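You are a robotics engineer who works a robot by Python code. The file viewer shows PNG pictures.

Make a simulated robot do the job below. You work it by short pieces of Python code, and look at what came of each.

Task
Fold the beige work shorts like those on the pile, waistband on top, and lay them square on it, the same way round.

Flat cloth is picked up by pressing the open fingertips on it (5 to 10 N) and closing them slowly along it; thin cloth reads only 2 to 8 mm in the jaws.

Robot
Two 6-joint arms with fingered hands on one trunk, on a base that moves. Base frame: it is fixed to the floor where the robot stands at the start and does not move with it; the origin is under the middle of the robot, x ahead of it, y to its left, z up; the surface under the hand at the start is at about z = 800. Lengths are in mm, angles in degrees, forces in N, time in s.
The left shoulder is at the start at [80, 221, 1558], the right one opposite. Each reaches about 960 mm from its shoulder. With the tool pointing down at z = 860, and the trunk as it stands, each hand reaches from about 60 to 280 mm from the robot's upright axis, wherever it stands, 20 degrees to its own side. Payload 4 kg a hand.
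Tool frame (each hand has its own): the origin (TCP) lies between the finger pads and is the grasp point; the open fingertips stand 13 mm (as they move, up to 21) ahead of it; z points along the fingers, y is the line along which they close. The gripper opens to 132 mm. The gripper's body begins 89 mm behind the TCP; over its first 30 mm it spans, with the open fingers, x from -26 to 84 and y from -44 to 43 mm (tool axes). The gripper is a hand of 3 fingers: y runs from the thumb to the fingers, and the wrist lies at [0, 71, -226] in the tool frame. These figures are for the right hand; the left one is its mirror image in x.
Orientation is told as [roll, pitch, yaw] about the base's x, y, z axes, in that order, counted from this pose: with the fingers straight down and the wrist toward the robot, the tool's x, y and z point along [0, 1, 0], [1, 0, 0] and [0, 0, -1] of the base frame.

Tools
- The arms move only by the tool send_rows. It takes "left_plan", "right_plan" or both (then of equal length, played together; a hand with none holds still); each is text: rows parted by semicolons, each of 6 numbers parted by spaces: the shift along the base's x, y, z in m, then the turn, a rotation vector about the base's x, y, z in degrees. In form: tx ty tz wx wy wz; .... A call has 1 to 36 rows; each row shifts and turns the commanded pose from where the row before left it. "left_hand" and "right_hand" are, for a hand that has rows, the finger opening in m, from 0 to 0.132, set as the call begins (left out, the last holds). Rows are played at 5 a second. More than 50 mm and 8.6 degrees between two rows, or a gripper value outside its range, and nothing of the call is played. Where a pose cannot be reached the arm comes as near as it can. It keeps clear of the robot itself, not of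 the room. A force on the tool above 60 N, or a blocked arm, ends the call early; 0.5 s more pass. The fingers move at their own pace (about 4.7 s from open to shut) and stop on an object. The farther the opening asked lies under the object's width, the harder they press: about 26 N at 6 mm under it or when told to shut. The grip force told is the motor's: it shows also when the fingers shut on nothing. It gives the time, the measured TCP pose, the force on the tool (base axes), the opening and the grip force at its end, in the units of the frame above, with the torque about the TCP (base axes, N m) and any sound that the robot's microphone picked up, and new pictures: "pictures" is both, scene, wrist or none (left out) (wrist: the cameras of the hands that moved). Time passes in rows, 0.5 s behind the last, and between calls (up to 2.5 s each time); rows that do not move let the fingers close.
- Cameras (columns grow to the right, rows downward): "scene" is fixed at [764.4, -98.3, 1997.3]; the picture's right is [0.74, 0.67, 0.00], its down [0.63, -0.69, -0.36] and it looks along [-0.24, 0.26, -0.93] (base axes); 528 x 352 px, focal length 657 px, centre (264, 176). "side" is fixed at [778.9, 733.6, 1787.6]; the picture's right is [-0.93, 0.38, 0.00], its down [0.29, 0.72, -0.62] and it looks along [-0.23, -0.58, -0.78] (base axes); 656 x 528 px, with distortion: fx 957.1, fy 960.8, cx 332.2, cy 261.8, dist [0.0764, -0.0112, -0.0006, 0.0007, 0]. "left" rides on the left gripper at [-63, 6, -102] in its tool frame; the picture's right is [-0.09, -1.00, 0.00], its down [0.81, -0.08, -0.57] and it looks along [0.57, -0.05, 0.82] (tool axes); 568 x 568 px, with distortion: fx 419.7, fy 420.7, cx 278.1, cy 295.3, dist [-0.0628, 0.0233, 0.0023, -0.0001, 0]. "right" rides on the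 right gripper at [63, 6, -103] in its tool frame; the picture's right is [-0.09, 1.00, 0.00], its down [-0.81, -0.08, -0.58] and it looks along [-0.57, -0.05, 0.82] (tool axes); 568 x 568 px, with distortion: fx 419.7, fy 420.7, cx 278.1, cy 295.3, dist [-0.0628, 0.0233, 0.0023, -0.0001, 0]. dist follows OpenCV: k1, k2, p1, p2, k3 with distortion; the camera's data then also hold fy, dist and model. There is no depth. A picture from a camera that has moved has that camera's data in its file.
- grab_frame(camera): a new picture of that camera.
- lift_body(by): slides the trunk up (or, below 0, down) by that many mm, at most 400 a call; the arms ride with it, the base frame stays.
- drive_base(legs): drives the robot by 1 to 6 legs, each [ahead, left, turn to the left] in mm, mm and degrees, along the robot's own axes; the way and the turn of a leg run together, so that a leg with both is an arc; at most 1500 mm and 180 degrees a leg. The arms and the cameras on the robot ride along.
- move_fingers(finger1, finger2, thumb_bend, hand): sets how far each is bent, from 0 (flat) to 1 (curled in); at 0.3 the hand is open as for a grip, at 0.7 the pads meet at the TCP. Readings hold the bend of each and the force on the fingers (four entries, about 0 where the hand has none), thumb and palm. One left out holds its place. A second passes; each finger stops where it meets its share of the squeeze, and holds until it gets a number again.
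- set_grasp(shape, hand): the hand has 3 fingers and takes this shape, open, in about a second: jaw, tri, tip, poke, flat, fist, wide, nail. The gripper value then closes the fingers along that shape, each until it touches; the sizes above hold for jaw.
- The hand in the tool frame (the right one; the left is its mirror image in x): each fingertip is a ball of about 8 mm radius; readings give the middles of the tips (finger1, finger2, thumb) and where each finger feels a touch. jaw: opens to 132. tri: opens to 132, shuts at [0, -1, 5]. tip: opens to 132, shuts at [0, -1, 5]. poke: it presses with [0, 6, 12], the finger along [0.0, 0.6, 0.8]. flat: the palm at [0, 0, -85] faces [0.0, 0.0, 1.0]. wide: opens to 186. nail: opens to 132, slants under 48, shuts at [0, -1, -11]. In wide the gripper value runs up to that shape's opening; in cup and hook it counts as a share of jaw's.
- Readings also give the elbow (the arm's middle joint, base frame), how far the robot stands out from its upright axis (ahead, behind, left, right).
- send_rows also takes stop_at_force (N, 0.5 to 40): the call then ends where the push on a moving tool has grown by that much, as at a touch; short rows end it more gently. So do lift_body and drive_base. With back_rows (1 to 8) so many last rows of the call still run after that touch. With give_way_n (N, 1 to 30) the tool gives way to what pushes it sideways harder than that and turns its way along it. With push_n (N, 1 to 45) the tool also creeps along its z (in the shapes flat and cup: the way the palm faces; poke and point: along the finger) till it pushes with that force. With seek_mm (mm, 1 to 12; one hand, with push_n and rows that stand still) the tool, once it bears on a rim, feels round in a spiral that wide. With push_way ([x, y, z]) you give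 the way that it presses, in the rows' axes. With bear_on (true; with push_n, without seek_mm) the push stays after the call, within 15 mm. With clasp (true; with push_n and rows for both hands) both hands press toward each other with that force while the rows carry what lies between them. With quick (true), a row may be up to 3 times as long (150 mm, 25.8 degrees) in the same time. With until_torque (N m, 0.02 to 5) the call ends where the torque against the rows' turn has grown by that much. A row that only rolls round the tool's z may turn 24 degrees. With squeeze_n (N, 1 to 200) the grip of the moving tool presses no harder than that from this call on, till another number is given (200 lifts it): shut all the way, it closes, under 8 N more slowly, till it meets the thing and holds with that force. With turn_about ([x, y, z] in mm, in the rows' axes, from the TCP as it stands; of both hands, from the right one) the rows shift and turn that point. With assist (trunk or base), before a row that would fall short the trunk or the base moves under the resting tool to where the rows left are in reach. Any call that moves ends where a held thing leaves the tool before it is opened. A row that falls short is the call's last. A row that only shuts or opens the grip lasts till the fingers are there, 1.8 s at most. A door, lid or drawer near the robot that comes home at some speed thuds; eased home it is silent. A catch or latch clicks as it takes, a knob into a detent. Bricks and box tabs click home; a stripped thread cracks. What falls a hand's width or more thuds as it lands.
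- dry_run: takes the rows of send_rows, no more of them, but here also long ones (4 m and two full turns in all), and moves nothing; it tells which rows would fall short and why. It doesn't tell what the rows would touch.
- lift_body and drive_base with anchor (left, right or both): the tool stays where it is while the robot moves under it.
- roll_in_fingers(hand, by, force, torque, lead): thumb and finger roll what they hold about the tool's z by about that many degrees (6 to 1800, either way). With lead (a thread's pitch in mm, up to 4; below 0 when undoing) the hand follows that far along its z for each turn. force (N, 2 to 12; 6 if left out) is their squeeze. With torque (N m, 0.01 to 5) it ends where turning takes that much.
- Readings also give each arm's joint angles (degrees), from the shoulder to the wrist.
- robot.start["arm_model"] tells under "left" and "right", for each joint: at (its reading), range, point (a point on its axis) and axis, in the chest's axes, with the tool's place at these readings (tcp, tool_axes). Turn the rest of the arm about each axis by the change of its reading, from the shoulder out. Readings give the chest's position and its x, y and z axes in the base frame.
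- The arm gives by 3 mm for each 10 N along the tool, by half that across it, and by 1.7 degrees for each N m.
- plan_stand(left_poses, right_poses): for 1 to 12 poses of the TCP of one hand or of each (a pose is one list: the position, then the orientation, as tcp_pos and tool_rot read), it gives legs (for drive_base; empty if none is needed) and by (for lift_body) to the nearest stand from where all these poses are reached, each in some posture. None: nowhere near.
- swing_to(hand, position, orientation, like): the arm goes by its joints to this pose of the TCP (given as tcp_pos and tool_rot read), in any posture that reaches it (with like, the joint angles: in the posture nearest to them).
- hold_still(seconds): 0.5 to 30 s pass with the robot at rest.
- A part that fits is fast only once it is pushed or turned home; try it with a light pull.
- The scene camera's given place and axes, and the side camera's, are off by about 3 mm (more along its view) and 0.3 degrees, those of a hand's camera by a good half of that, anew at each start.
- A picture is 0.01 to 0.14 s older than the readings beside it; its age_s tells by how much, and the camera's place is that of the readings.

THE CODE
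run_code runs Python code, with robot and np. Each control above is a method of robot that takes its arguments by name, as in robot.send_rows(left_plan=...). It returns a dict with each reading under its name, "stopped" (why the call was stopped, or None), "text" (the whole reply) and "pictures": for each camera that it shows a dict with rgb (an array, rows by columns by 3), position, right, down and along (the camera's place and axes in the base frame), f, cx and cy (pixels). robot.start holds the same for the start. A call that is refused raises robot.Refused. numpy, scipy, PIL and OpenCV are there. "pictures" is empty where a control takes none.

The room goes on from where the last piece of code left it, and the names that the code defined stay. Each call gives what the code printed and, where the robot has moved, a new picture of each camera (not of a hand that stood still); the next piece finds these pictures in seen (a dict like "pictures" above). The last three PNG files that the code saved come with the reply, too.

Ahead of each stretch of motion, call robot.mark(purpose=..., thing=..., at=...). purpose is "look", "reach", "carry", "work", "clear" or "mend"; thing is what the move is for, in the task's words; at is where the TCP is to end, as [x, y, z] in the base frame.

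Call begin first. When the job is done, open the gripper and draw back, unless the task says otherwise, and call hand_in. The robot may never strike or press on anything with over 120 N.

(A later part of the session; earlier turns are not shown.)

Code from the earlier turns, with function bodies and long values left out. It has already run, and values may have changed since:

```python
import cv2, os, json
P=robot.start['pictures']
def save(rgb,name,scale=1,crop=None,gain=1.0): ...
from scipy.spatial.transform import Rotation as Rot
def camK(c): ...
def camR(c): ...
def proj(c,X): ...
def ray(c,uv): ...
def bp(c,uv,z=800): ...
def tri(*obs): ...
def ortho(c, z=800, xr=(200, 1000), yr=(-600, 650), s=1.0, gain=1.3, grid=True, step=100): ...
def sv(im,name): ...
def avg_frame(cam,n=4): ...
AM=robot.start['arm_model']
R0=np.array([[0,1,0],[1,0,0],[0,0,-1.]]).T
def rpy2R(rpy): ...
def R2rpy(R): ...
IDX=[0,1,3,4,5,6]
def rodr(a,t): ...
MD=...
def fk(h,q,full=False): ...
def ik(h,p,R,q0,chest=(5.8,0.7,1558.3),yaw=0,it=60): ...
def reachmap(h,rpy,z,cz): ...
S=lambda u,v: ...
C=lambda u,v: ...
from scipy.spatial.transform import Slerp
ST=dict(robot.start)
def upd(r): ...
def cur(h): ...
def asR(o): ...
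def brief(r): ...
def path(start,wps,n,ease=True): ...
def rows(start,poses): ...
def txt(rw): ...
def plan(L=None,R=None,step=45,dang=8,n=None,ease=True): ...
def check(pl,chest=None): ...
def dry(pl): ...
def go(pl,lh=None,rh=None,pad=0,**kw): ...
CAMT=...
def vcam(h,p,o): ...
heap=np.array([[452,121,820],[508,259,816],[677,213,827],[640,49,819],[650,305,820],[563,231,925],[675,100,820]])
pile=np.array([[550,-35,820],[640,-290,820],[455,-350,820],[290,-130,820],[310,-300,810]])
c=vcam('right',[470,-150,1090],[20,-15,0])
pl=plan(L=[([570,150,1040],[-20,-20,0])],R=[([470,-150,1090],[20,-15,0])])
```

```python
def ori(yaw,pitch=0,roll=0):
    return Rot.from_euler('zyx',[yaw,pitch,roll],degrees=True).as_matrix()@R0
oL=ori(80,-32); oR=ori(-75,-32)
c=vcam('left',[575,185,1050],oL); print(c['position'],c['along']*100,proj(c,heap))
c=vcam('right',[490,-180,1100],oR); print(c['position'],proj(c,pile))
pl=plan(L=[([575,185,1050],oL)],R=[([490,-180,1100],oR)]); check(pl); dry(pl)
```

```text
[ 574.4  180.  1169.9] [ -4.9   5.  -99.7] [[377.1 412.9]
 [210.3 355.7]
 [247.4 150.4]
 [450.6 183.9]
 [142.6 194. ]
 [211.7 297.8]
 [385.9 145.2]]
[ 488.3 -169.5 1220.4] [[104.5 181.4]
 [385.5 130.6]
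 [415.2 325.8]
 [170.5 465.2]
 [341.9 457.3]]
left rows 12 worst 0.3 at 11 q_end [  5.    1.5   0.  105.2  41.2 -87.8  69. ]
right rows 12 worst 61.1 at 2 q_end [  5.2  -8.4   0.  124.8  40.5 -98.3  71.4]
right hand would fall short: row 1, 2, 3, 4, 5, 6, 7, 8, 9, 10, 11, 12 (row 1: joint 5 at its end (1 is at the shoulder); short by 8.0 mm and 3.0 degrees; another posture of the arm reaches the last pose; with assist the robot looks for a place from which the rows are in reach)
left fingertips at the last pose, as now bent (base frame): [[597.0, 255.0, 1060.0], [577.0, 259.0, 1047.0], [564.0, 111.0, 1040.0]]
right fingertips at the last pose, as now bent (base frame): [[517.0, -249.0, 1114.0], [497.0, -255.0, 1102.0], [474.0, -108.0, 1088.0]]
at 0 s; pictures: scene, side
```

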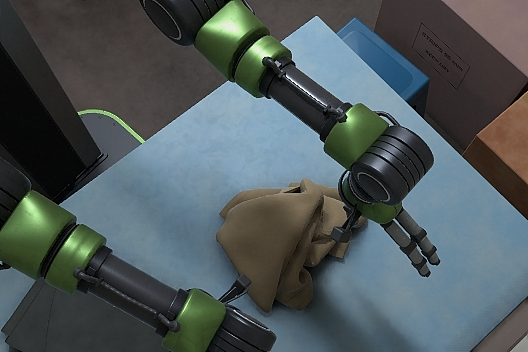

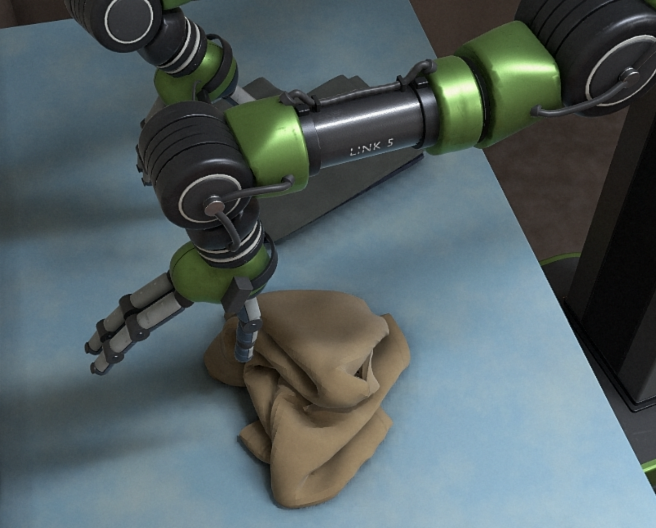

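```python
pl=plan(L=[([575,185,1050],oL)],R=[([590,-115,1000],ori(-30,-22)),([500,-180,1090],oR)]); check(pl)
d=robot.dry_run(**{h+'_plan':txt(v[1]) for h,v in pl.items()}); print(d['text'])
if 'fall short' not in d['text'] or 'no row' in d['text']:
    robot.mark(purpose='look',thing='beige work shorts and the pile',at=[575,185,1050])
    r=go(pl,pictures='both')
    P1=r['pictures']; print(P1.keys())
```

```text
left rows 12 worst 0.3 at 11 q_end [  5.    1.5   0.  105.2  41.2 -87.8  69. ]
right rows 12 worst 16.4 at 1 q_end [  5.   -7.4   0.  122.   40.2 -96.9  70.3]
right hand would fall short: row 1, 2, 3, 4, 5, 6, 7, 8, 9, 10, 11, 12 (row 1: joint 5 at its end (1 is at the shoulder); short by 4.0 mm and 2.0 degrees; another posture of the arm reaches the last pose; with assist the robot looks for a place from which the rows are in reach)
left fingertips at the last pose, as now bent (base frame): [[597.0, 255.0, 1060.0], [577.0, 259.0, 1047.0], [564.0, 111.0, 1040.0]]
right fingertips at the last pose, as now bent (base frame): [[526.0, -249.0, 1104.0], [506.0, -255.0, 1092.0], [483.0, -108.0, 1078.0]]
at 0 s; pictures: scene, side
```

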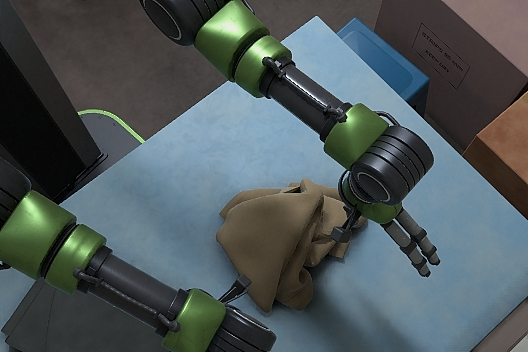

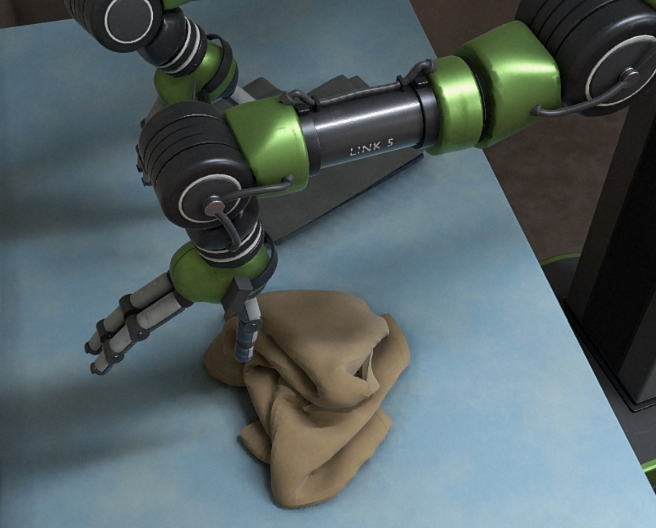

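```python
pl=plan(L=[([575,185,1050],oL)],R=[([632,-95,990],ori(-18,-20)),([500,-180,1090],oR)]); check(pl)
d=robot.dry_run(**{h+'_plan':txt(v[1]) for h,v in pl.items()}); print(d['text']); print(d.keys())
if 'would fall short' not in d['text']:
    robot.mark(purpose='look',thing='beige work shorts and the pile',at=[575,185,1050])
    r=go(pl,pictures='both')
    P1=r['pictures']; print(P1.keys())
```

```text
left rows 13 worst 0.2 at 12 q_end [  5.    1.5   0.  105.2  41.2 -87.8  69. ]
right rows 13 worst 0.2 at 0 q_end [  5.   -7.4   0.  122.   40.2 -96.9  70.3]
every row is in reach
left fingertips at the last pose, as now bent (base frame): [[597.0, 255.0, 1061.0], [577.0, 259.0, 1048.0], [564.0, 110.0, 1041.0]]
right fingertips at the last pose, as now bent (base frame): [[526.0, -249.0, 1104.0], [507.0, -255.0, 1091.0], [483.0, -108.0, 1078.0]]
dict_keys(['stopped', 'text', 'every row is in reach', 'left fingertips at the last pose, as now bent (base frame)', 'right fingertips at the last pose, as now bent (base frame)', 'pictures'])
time=4.2; stopped=None; left_tcp_pos=[573.6, 184.5, 1051.6]; left_tool_rot=[-31.5, -5.1, 81.3]; left_ft_force=[-1.9, -1.8, 1.6]; left_gripper_width=131.9; left_finger_force=0.0; left_joint angles=[5.1, 1.4, 0.0, 106.0, 41.3, -88.4, 69.3]; right_tcp_pos=[497.5, -181.4, 1091.6]; right_tool_rot=[30.8, -8.0, -77.2]; right_ft_force=[0.2, -1.1, -0.4]; right_gripper_width=131.9; right_finger_force=0.0; right_joint angles=[5.1, -7.6, 0.0, 123.0, 40.1, -97.6, 70.7]; chest position=[2.7, 0.1, 1558.3]; robot x, y, heading=[-1.5, -1.5, 0.2]
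dict_keys(['scene', 'right', 'left'])
at 4 s; pictures: scene, right, left, side
```

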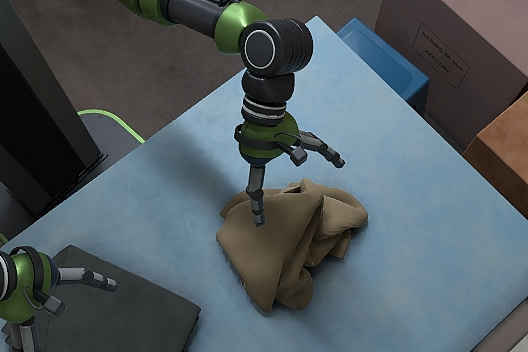

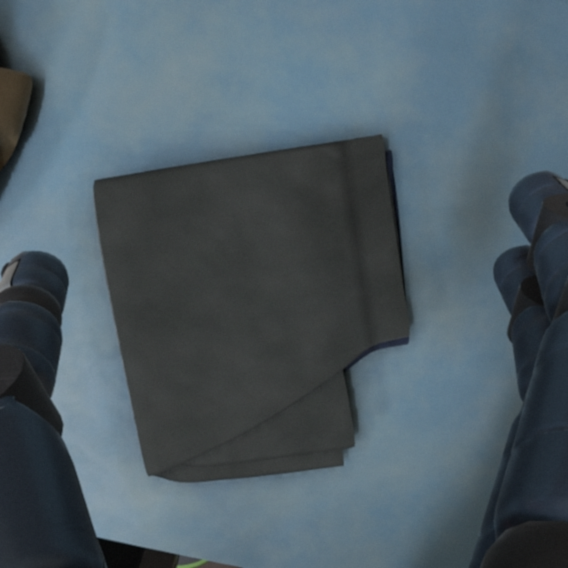

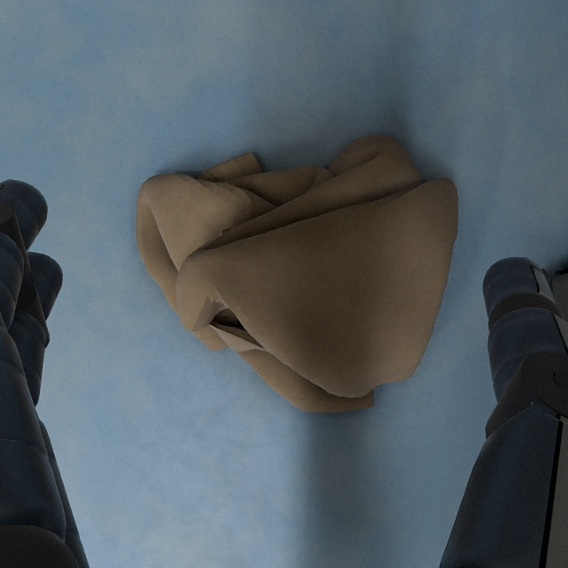

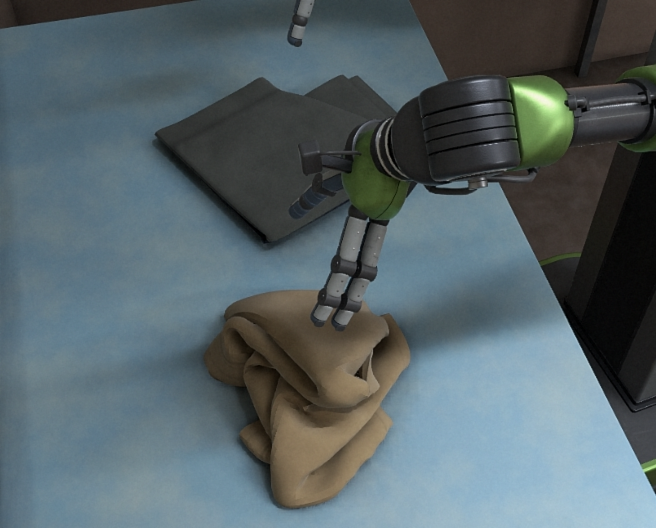

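```python
def snap(cam,n=6):
    fs=[robot.grab_frame(camera=cam)['pictures'][cam] for _ in range(n)]
    c=dict(fs[-1]); c['rgb']=np.mean([f['rgb'].astype(np.float32) for f in fs],0).astype(np.float32); return c
def enh(c,crop,scale,name,gain=1.5,hp=0,sig=4):
    im=np.asarray(c['rgb'],np.float32)
    if hp:
        g=im.mean(2); b=cv2.GaussianBlur(g,(0,0),sig); ratio=np.clip((g+3)/(b+3),0.85,1.15)
        im=im*(ratio**hp)[...,None]
    im=im[crop[1]:crop[3],crop[0]:crop[2]]
    im=cv2.resize(im,None,fx=scale,fy=scale,interpolation=cv2.INTER_CUBIC)
    sv(np.clip(im*gain,0,255).astype(np.uint8),name)
P1={k:snap(k) for k in('scene','side','left','right')}
enh(P1['left'],(120,120,470,430),3.5,'a.png',2.2,hp=3)
enh(P1['side'],(190,275,430,520),5,'b.png',1.4,hp=3)
enh(P1['right'],(70,110,440,500),3,'c.png',2.2,hp=2)
```

```text
at 4 s; pictures: a.png, b.png, c.png
```

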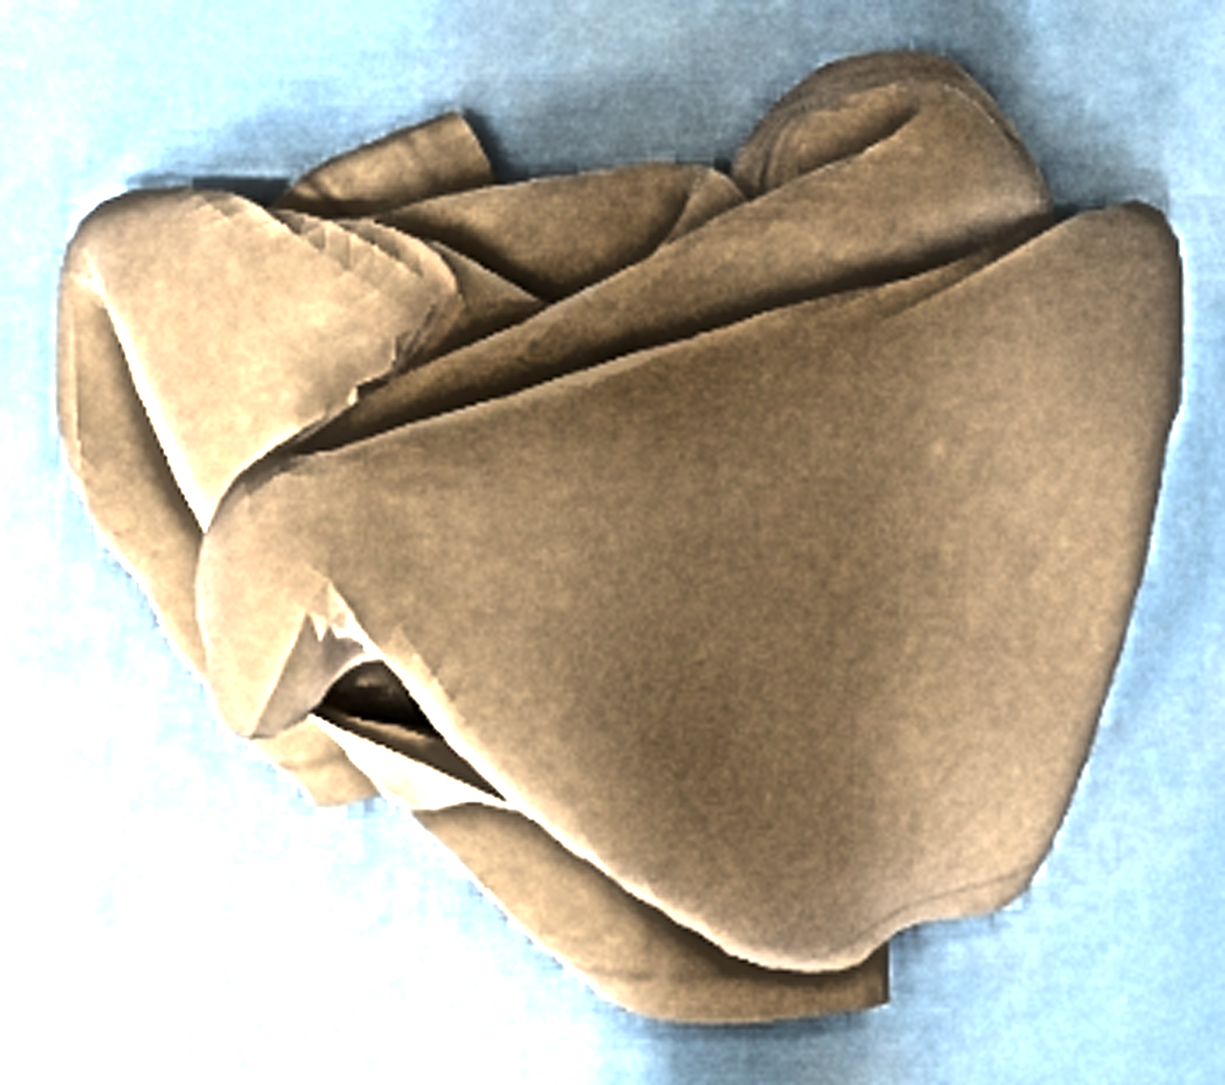

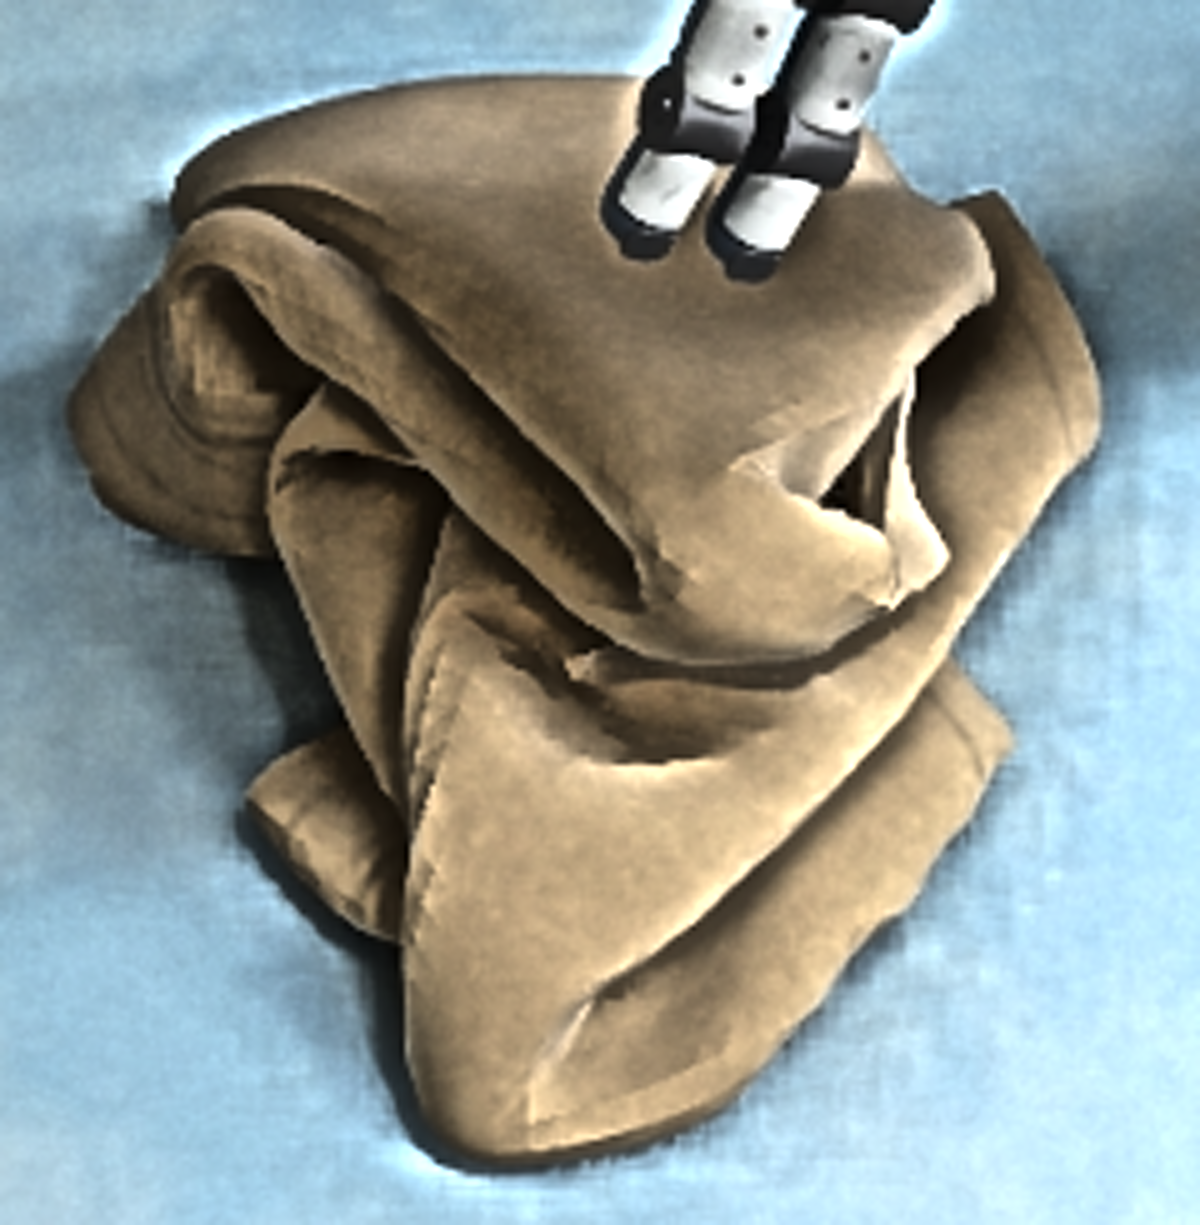

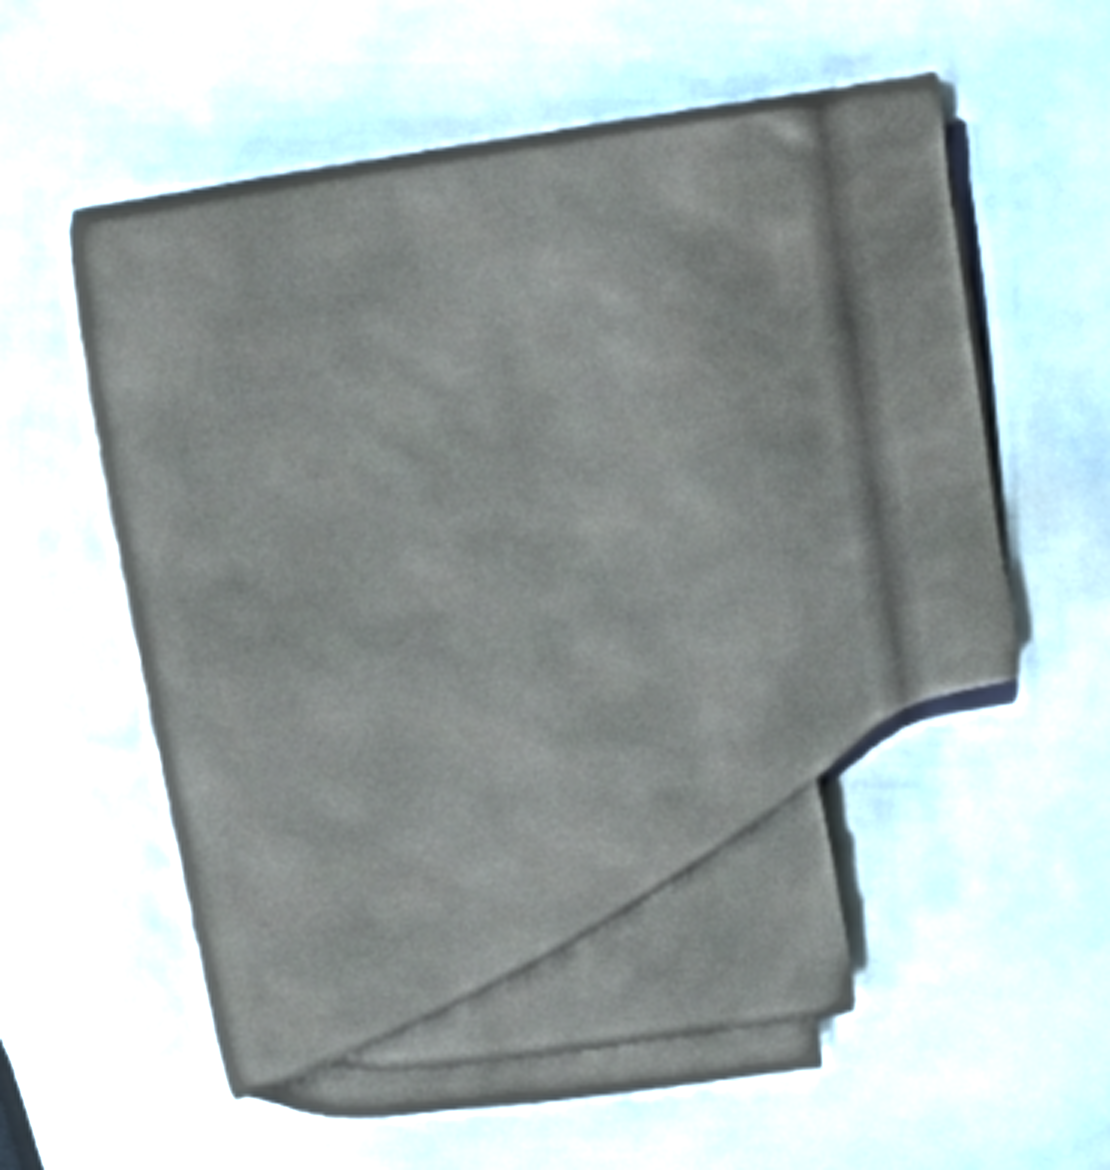

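```python
def cr(c,crop,s): return lambda u,v:(c,(crop[0]+(u+.5)/s-.5,crop[1]+(v+.5)/s-.5))
Lc=cr(P1['left'],(120,120),3.5); Sc=cr(P1['side'],(190,275),5); Rc=cr(P1['right'],(70,110),3)
print('A',tri(Lc(460,110),Sc(247,802)), tri(Lc(460,110),C(968,648)))
print('near corner',tri(Lc(887,1003),Sc(997,192)))
print('left corner',tri(Lc(318,805),Sc(1013,742)))
print('notch',tri(Lc(330,580),Sc(735,465)))
enh(P1['side'],(140,55,410,260),4.5,'a.png',1.9,hp=1)
enh(P1['scene'],(0,150,400,352),3.2,'b.png',1.7,hp=1)
enh(P1['left'],(180,130,300,210),10,'c.png',2.4,hp=2)
for uv in [(578,305),(632,410),(656,400),(540,262)]:
    print(uv,[bp(P1['side'],uv,z) for z in (200,250,300,350)])
for uv in [(102,156),(88,168),(56,200),(100,157)]:
    print(uv,[bp(P1['scene'],uv,z) for z in (200,250,300,350)])
```

```text
A (array([677.2, 208.4, 815.1]), [2.3941106601078608, 1.7320363382805044]) (array([673.1, 210.6, 827.6]), [3.307149170754585, 1.4376364998242748])
near corner (array([453.7, 121.4, 821.8]), [0.3130790105356374, 0.20370471492142384])
left corner (array([509.9, 257.6, 812.6]), [1.1149077012814612, 0.844897241794126])
notch (array([567.6, 228.5, 921.6]), [1.1194582762352339, 0.6380102359476889])
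(578, 305) [array([-119.9, -146.4,  200. ]), array([ -91.6, -118.7,  250. ]), array([-63.2, -91. , 300. ]), array([-34.9, -63.3, 350. ])]
(632, 410) [array([-85.1, 100.4, 200. ]), array([-57.9, 120.4, 250. ]), array([-30.7, 140.3, 300. ]), array([ -3.5, 160.3, 350. ])]
(656, 400) [array([-138.6,   98.8,  200. ]), array([-109.7,  118.8,  250. ]), array([-80.8, 138.7, 300. ]), array([-51.9, 158.7, 350. ])]
(540, 262) [array([-104.8, -273.1,  200. ]), array([ -76.9, -241.4,  250. ]), array([ -49.1, -209.7,  300. ]), array([ -21.3, -178. ,  350. ])]
(102, 156) [array([-98.5, 133.3, 200. ]), array([-74.5, 126.9, 250. ]), array([-50.5, 120.4, 300. ]), array([-26.5, 114. , 350. ])]
(88, 168) [array([-100.6,   79.5,  200. ]), array([-76.5,  74.6, 250. ]), array([-52.4,  69.6, 300. ]), array([-28.4,  64.7, 350. ])]
(56, 200) [array([-94.6, -49.9, 200. ]), array([-70.7, -51.2, 250. ]), array([-46.8, -52.6, 300. ]), array([-22.9, -53.9, 350. ])]
(100, 157) [array([-100.5,  127.2,  200. ]), array([-76.4, 120.9, 250. ]), array([-52.4, 114.6, 300. ]), array([-28.3, 108.3, 350. ])]
at 4 s; pictures: a.png, b.png, c.png
```

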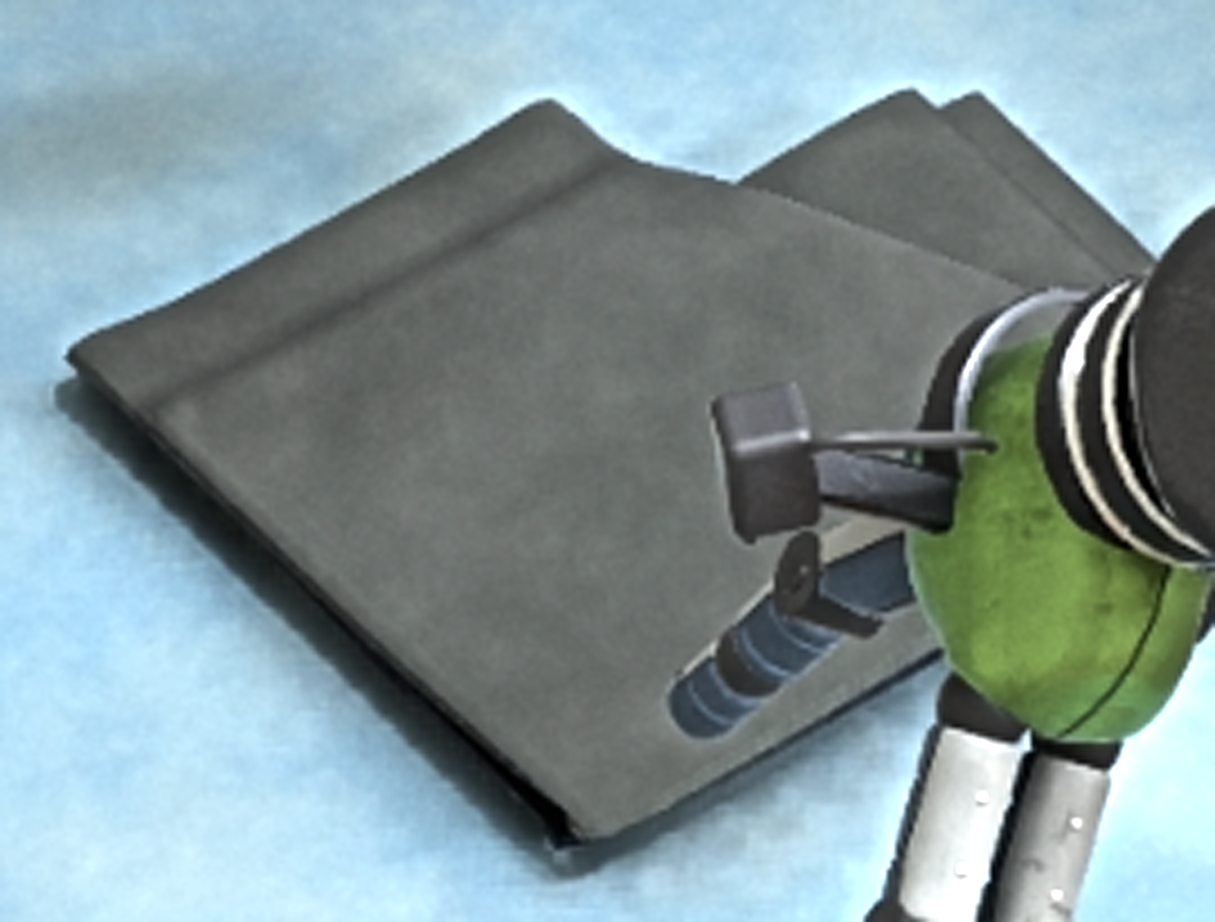

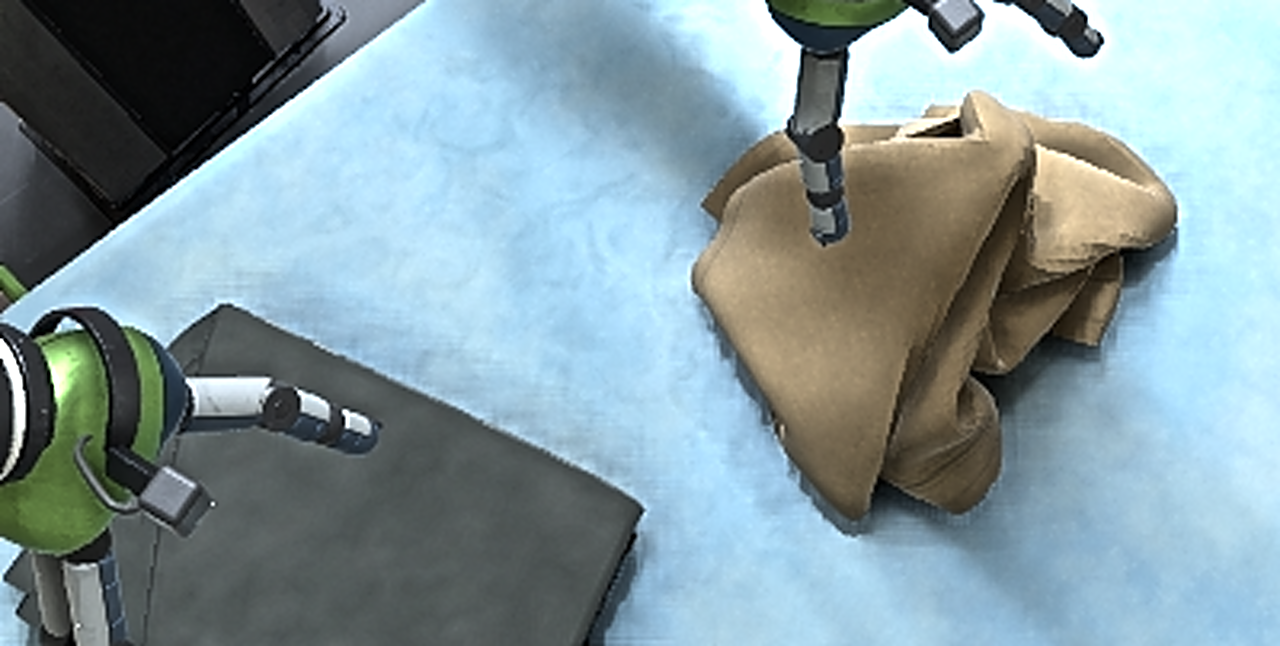

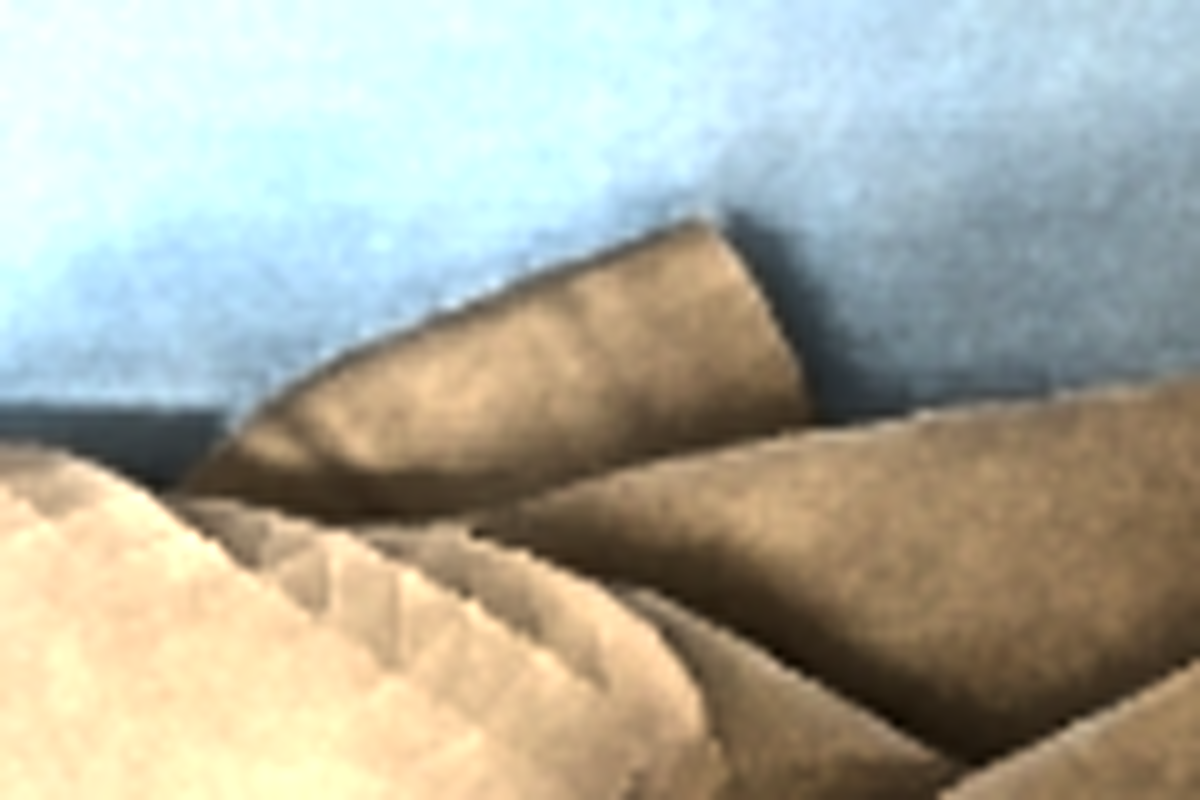

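```python
S2=cr(P1['side'],(140,55),4.5); C2=cr(P1['scene'],(0,150),3.2)
PW1=tri(Rc(936,74),S2(67,355)); PW2=tri(Rc(1016,680),S2(548,98)); PF1=tri(Rc(75,212),S2(585,835),C2(643,510)); PF2=tri(Rc(235,1095),C2(226,304))
PH1=tri(Rc(852,1008),S2(912,89)); PH2=tri(Rc(820,1064),S2(977,91))
for n,v in zip('PW1 PW2 PF1 PF2 PH1 PH2'.split(),(PW1,PW2,PF1,PF2,PH1,PH2)): print(n,v)
L3=cr(P1['left'],(180,130),10)
for uv in [(705,215),(810,420),(575,285),(300,430),(345,355),(190,495)]:
    c,p=L3(*uv); print(uv,bp(c,p,822))
for uv,z in [((810,425),870),((1150,380),870),((470,530),870),((0,445),850),((180,500),880)]:
    c,p=L3(*uv); print('heap',uv,bp(c,p,z))
sv(ortho(P1['right'],z=825,xr=(250,700),yr=(-400,50),s=2,gain=2,step=50),'a.png')
sv(ortho(P1['left'],z=822,xr=(400,750),yr=(0,350),s=3,gain=2,step=50),'b.png')
```

```text
PW1 (array([ 637.4, -283.4,  830.8]), [1.2450337235193139, 0.7386984492824438])
PW2 (array([ 456.3, -336.5,  835.8]), [1.6575967214331013, 1.0463893679709406])
PF1 (array([552.5, -32.8, 834.8]), [3.4788869714969874, 1.536166791733485, 2.4316935075547317])
PF2 (array([ 276.3, -107.1,  794.8]), [0.7912730023960651, 0.44413791523098445])
PH1 (array([ 341.5, -302.7,  829.1]), [0.731320336644537, 0.4142910897064475])
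PH2 (array([ 320.6, -296.1,  826.6]), [0.8895169017019986, 0.5050485639307529])
(705, 215) [673.6 209.6 822. ]
(810, 420) [656.  202.1 822. ]
(575, 285) [668.7 220.8 822. ]
(300, 430) [658.8 244.7 822. ]
(345, 355) [664.6 240.5 822. ]
(190, 495) [654.2 254.4 822. ]
heap (810, 425) [644.2 199.1 870. ]
heap (1150, 380) [645.4 174.6 870. ]
heap (470, 530) [638.8 224.  870. ]
heap (0, 445) [652.8 262.8 850. ]
heap (180, 500) [640.4 242.7 880. ]
at 4 s; pictures: a.png, b.png
```

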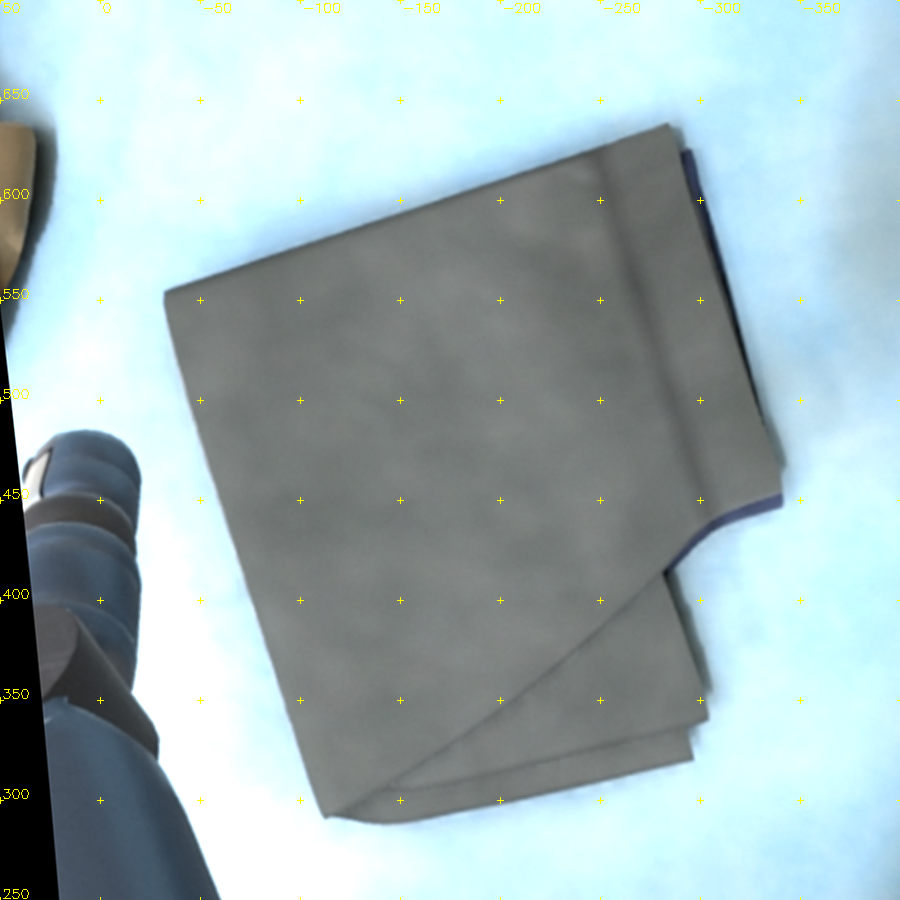

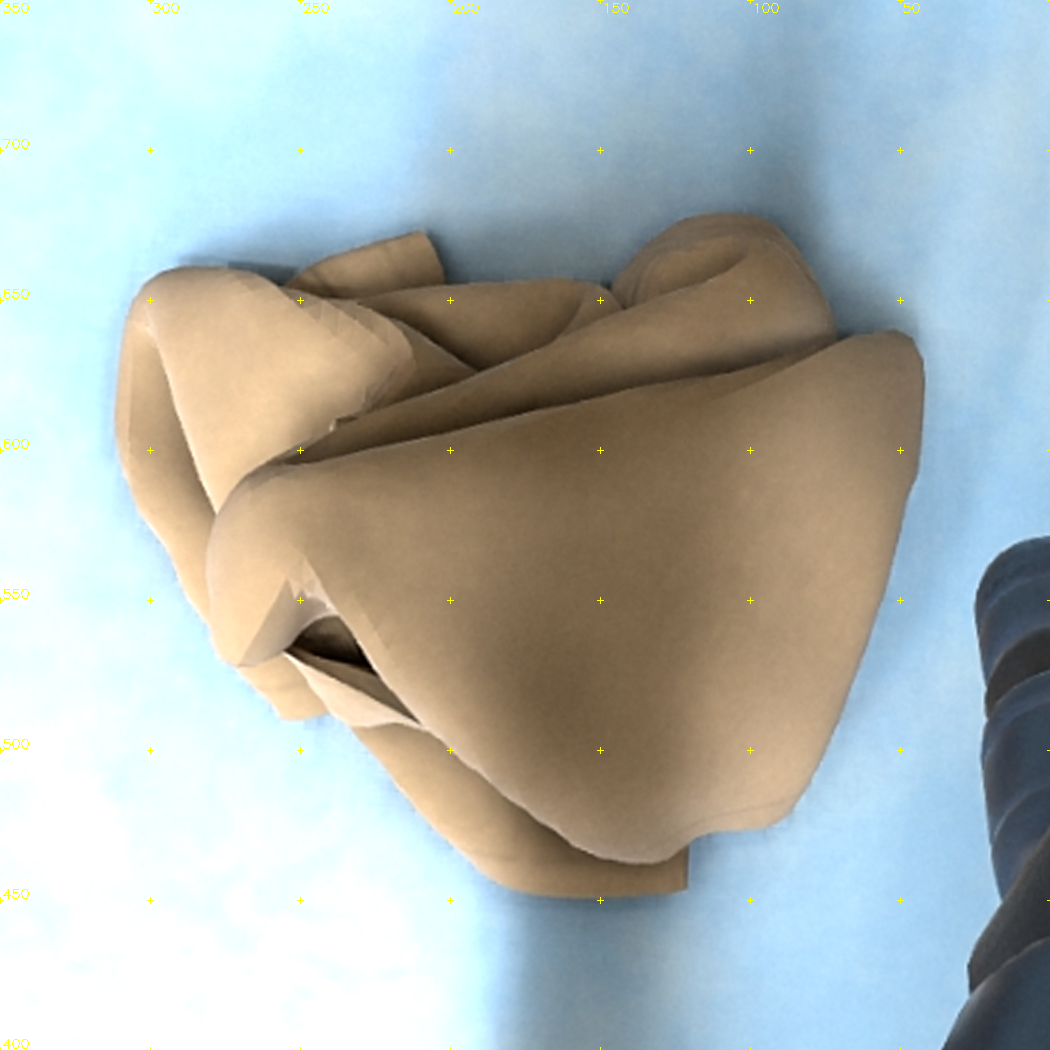

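```python
import time
def tool(zdir,ydir):
    z=np.array(zdir,float); z/=np.linalg.norm(z); y=np.array(ydir,float); y-=z*(y@z); y/=np.linalg.norm(y)
    return np.array([np.cross(y,z),y,z]).T
def armpts(h,q,chest,yaw=0):
    p,R,pts,axs=fk(h,q,True); Rc=rodr(np.array([0,0,1.]),np.radians(yaw))
    return np.array([pts[1],pts[2],pts[4],p])@Rc.T+np.array(chest)
def segd(a,b,c,d):
    t=np.linspace(0,1,12)[:,None]; A=a+(b-a)*t; B=c+(d-c)*t
    return np.linalg.norm(A[:,None]-B[None],axis=2).min()
def armdist(A,B): return min(segd(A[i],A[i+1],B[j],B[j+1]) for i in range(3) for j in range(3))
QL=[5,20,0,90,40,-88,70]; QR=[5,20,0,90,40,-88,70]
def trypath(base,cz,Ls,Rs,yaw=0):
    ch=(base[0]+4,base[1]+1,cz); ql,qr=QL,QR
    for (pl_,ol),(pr_,or_) in zip(Ls,Rs):
        ql,el,al=ik('left',pl_,ol,ql,ch,yaw); qr,er,ar=ik('right',pr_,or_,qr,ch,yaw)
        A=armpts('left',ql,ch,yaw); B=armpts('right',qr,ch,yaw)
        print('L',np.round(ql[IDX]),round(el),round(al),'R',np.round(qr[IDX]),round(er),round(ar),'d',round(armdist(A,B)),'Relb',np.round(B[1]-ch),'Rwr',np.round(B[2]-ch))
def interp(a,b,n=5): return [a]+path(a,[b],n,False)
Ls=interp((np.array([745,3,1340.]),tool([0.75,-0.45,-0.45],[0.5,0.85,0])),(np.array([685,505,820.]),tool([0.3,0,-1],[-0.12,1,0])))
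Rs=interp((np.array([400,-42,1340.]),tool([0.85,0.1,-0.4],[0,-1,0])),(np.array([335,460,820.]),tool([0.1,0.45,-1],[0.12,-1,0])))
for base in [(0,250),(-40,220)]:
  for cz in (1450,1520):
    print(base,cz); trypath(base,cz,Ls,Rs)
```

```text
(0, 250) 1450
L [-30.  53.  76.  44. -73.  74.] 0 0 R [  53.   13.  147.   99. -109.  101.] 59 12 d 311 Relb [ 148. -317. -357.] Rwr [ 240. -440.  -48.]
L [-23.  40.  87.  44. -76.  80.] 0 0 R [  30.  -14.  147.   75. -107.   89.] 102 18 d 297 Relb [  27. -193. -373.] Rwr [ 267. -332. -168.]
L [-16.  30.  91.  45. -78.  82.] 0 0 R [ -2. -27. 147.  53. -87.  88.] 62 8 d 257 Relb [ -59. -226. -352.] Rwr [ 255. -215. -212.]
L [ -7.  23.  87.  46. -79.  81.] 0 0 R [-27. -24. 138.  44. -69.  99.] 0 0 d 214 Relb [ -32. -275. -357.] Rwr [ 262. -128. -254.]
L [  2.  22.  74.  46. -78.  76.] 0 0 R [-40. -15. 115.  46. -57. 104.] 0 0 d 218 Relb [  29. -261. -372.] Rwr [ 291.  -39. -349.]
L [ 11.  29.  48.  46. -72.  67.] 0 0 R [-48.  -1.  84.  60. -47.  97.] 0 0 d 250 Relb [  98. -196. -375.] Rwr [ 323.   53. -453.]
(0, 250) 1520
L [-30.  47.  75.  45. -67.  68.] 0 0 R [  53.   -4.  147.   92. -111.   80.] 50 9 d 314 Relb [  84. -232. -376.] Rwr [ 224. -420. -125.]
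L [-23.  35.  83.  45. -70.  74.] 0 0 R [  30.  -26.  147.   70. -102.   69.] 62 9 d 290 Relb [ -36. -157. -354.] Rwr [ 234. -313. -208.]
L [-16.  26.  84.  47. -71.  75.] 0 0 R [ -2. -32. 145.  54. -78.  75.] 0 0 d 247 Relb [ -94. -227. -337.] Rwr [ 235. -216. -238.]
L [ -7.  22.  78.  48. -71.  72.] 0 0 R [-27. -27. 128.  48. -60.  88.] 0 0 d 242 Relb [ -45. -282. -352.] Rwr [ 262. -128. -324.]
L [  2.  24.  61.  49. -69.  66.] 0 0 R [-40. -15. 103.  53. -49.  93.] 0 0 d 256 Relb [  31. -259. -372.] Rwr [ 291.  -39. -419.]
L [ 11.  39.  19.  52. -58.  51.] 10 1 R [-48.   3.  67.  72. -41.  80.] 0 0 d 315 Relb [ 115. -177. -372.] Rwr [ 322.   53. -523.]
(-40, 220) 1450
L [-26.  56.  69.  48. -72.  69.] 0 0 R [  39.   13.  147.   86. -107.  100.] 60 11 d 305 Relb [ 171. -300. -355.] Rwr [ 287. -396.  -45.]
L [-19.  44.  80.  47. -77.  75.] 0 0 R [  16.   -8.  147.   64. -102.   93.] 84 13 d 280 Relb [  58. -217. -376.] Rwr [ 303. -286. -144.]
L [-12.  34.  83.  48. -78.  77.] 0 0 R [-10. -17. 147.  47. -85.  94.] 18 2 d 231 Relb [   0. -235. -369.] Rwr [ 283. -184. -180.]
L [ -3.  29.  77.  48. -79.  76.] 0 0 R [-29. -16. 132.  42. -69. 102.] 0 0 d 211 Relb [  17. -253. -371.] Rwr [ 302.  -98. -254.]
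L [  5.  30.  62.  48. -77.  70.] 0 0 R [-40.  -7. 108.  46. -57. 104.] 0 0 d 221 Relb [  68. -228. -376.] Rwr [ 331.   -9. -349.]
L [ 13.  49.  12.  51. -62.  52.] 1 0 R [-47.   7.  74.  61. -47.  95.] 0 0 d 301 Relb [ 134. -160. -367.] Rwr [ 362.   83. -453.]
(-40, 220) 1520
L [-26.  51.  68.  50. -68.  63.] 0 0 R [  39.   -3.  147.   80. -105.   80.] 50 8 d 304 Relb [  91. -234. -376.] Rwr [ 268. -381. -120.]
L [-19.  39.  76.  49. -71.  69.] 0 0 R [ 16. -20. 147.  62. -93.  76.] 42 6 d 275 Relb [ -13. -196. -365.] Rwr [ 271. -277. -189.]
L [-12.  31.  76.  50. -72.  70.] 0 0 R [-10. -24. 141.  49. -74.  83.] 0 0 d 240 Relb [ -42. -242. -358.] Rwr [ 276. -186. -238.]
L [ -3.  28.  67.  50. -72.  67.] 0 0 R [-29. -19. 122.  46. -60.  92.] 0 0 d 241 Relb [   2. -262. -367.] Rwr [ 302.  -98. -324.]
L [  5.  33.  45.  51. -68.  59.] 0 0 R [-40.  -7.  96.  53. -50.  93.] 0 0 d 265 Relb [  69. -227. -376.] Rwr [ 331.   -9. -419.]
L [ 13.  49.   2.  53. -54.  45.] 44 3 R [-47.  12.  55.  75. -42.  76.] 0 0 d 312 Relb [ 155. -137. -358.] Rwr [ 362.   83. -523.]
at 4 s; pictures: none, as the robot has not moved
```

```python
oG=tool([-0.26,-0.08,-0.96],[-0.3,0.95,0]); print(R2rpy(oG))
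for cz in (1400,1380,1350,1320):
    for p in ([690,215,880],[652,208,820]):
        print(cz,p,ik('left',p,oG,ST['left_joint angles'],(3,0,cz)))
c=vcam('left',[690,215,880],oG); print(c['position'],proj(c,[[674,210,820],[654,254,820],[645,197,820],[640,230,880]]))
```

```text
[ 15.8  -0.1 107.5]
1400 [690, 215, 880] (array([  7. ,  59.2,   0. ,  12.1,  42.6, -81.3,  95.7]), np.float64(0.6031191228831114), np.float64(0.08885851490492377))
1400 [652, 208, 820] (array([  6.8,  46.7,   0. ,  26.3,  42.4, -82.5,  97.1]), np.float64(0.1278742529603805), np.float64(0.013764993144143966))
1380 [690, 215, 880] (array([  7. ,  52.8,   0. ,  28.5,  42. , -88.8, 102.5]), np.float64(0.10821228583416555), np.float64(0.011677783977618044))
1380 [652, 208, 820] (array([  6.8,  43.5,   0. ,  36. ,  42. , -87.3, 101.5]), np.float64(0.1676980551166516), np.float64(0.013818778524764501))
1350 [690, 215, 880] (array([  7. ,  50.3,   0. ,  38.4,  42.1, -94.3, 107.5]), np.float64(0.19736074800148007), np.float64(0.015093790368781008))
1350 [652, 208, 820] (array([  6.8,  41.4,   0. ,  45. ,  42. , -92.5, 106.1]), np.float64(0.03295752027597095), np.float64(0.003320741742453714))
1320 [690, 215, 880] (array([  7. ,  49.7,   0. ,  44.7,  42.5, -98.5, 111.3]), np.float64(0.051866935635718335), np.float64(0.004918558693006514))
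1320 [652, 208, 820] (array([  6.8,  40.5,   0. ,  51.7,  42.3, -96.7, 110. ]), np.float64(0.010656018232657065), np.float64(0.0011788552179048614))
[772.6 247.2 961. ] [[279.1 191.6]
 [162.6 192.8]
 [281.  247.3]
 [187.8 344.9]]
at 4 s; pictures: none, as the robot has not moved
```

```python
robot.mark(purpose='reach',thing='waistband corner of the beige work shorts',at=[655,210,820])
pl=plan(L=[([692,218,1075],oG)]); check(pl)
r=go(pl,lh=0.06)
r=upd(robot.lift_body(by=-190)); brief(r); print(r['left_fingertips'])
```

```text
left rows 9 worst 0.3 at 7 q_end [  7.3  52.2   0.   32.6  41.9 -91.5 104.7]
time=6.7; stopped=None; left_tcp_pos=[691.5, 217.9, 1074.7]; left_tool_rot=[15.9, -0.4, 107.4]; left_ft_force=[-2.0, -1.0, 0.7]; left_gripper_width=60.0; left_finger_force=0.0; left_joint angles=[7.2, 49.9, 0.0, 37.9, 41.8, -93.5, 106.5]; right_tcp_pos=[497.1, -181.2, 1091.8]; right_tool_rot=[30.8, -8.1, -77.2]; right_ft_force=[0.1, -1.3, -0.8]; right_gripper_width=131.9; right_finger_force=0.0; right_joint angles=[5.2, -7.8, 0.0, 123.3, 40.1, -97.6, 70.7]; chest position=[4.0, 0.3, 1558.3]; robot x, y, heading=[-1.5, -1.5, 0.2]
time=9.6; stopped=None; left_tcp_pos=[691.5, 217.7, 885.8]; left_tool_rot=[15.9, -0.4, 107.4]; left_ft_force=[-1.8, -1.3, 1.1]; left_gripper_width=60.0; left_finger_force=0.1; left_joint angles=[7.2, 50.0, 0.0, 37.8, 41.8, -93.6, 106.5]; right_tcp_pos=[497.2, -180.8, 902.3]; right_tool_rot=[30.8, -8.1, -77.2]; right_ft_force=[-0.6, -1.4, -0.1]; right_gripper_width=131.9; right_finger_force=0.1; right_joint angles=[5.1, -7.7, 0.0, 123.2, 40.1, -97.6, 70.8]; chest position=[3.6, 0.3, 1368.5]; robot x, y, heading=[-1.5, -1.5, 0.2]
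[[-12.1, 37.2, 5.4], [12.3, 37.4, 4.9], [0.6, -38.3, 3.9]]
at 10 s; pictures: scene, right, left, side
```

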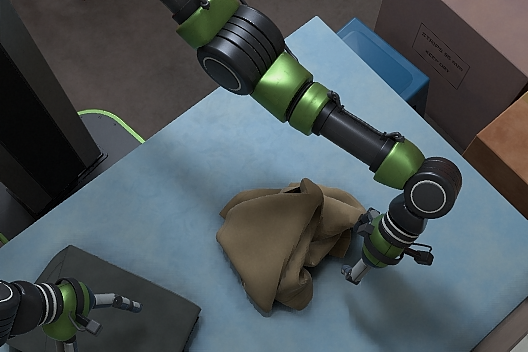

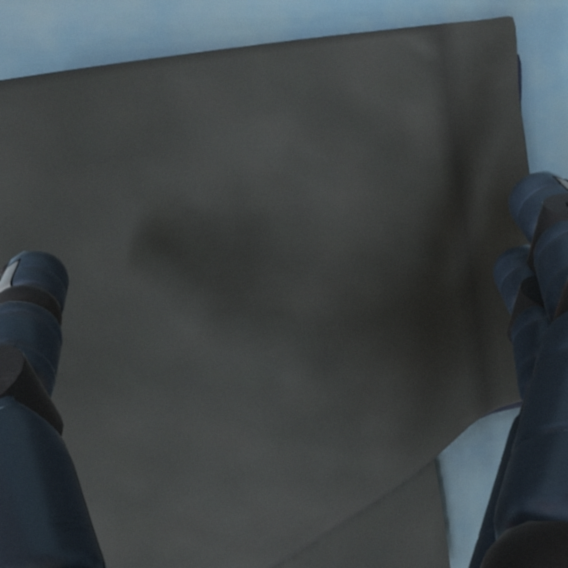

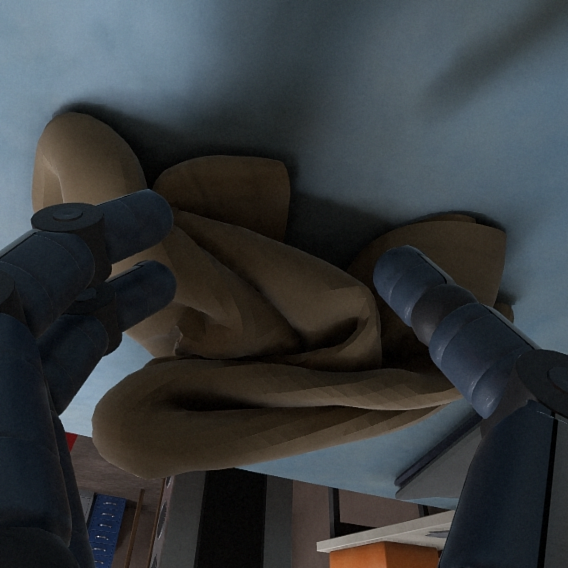

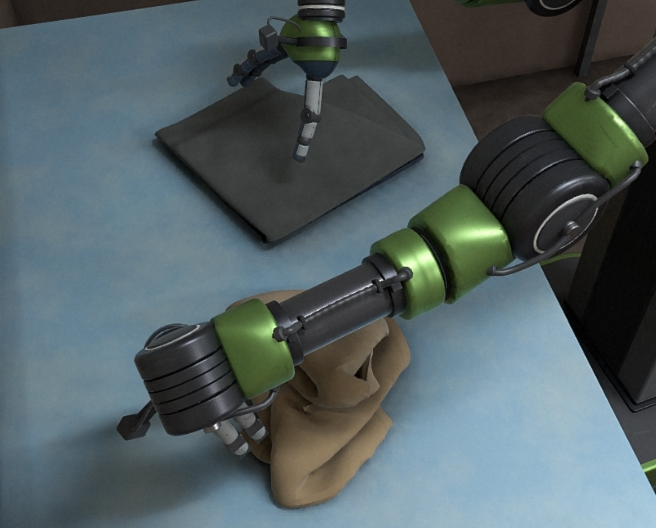

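```python
P2={k:snap(k,10) for k in('left','side','scene')}
enh(P2['left'],(100,110,330,330),5.5,'a.png',3.5,hp=3)
enh(P2['left'],(320,170,540,410),5,'b.png',3.5,hp=3)
enh(P2['left'],(0,60,568,520),2.3,'c.png',3.0,hp=1)
```

```text
at 10 s; pictures: a.png, b.png, c.png
```

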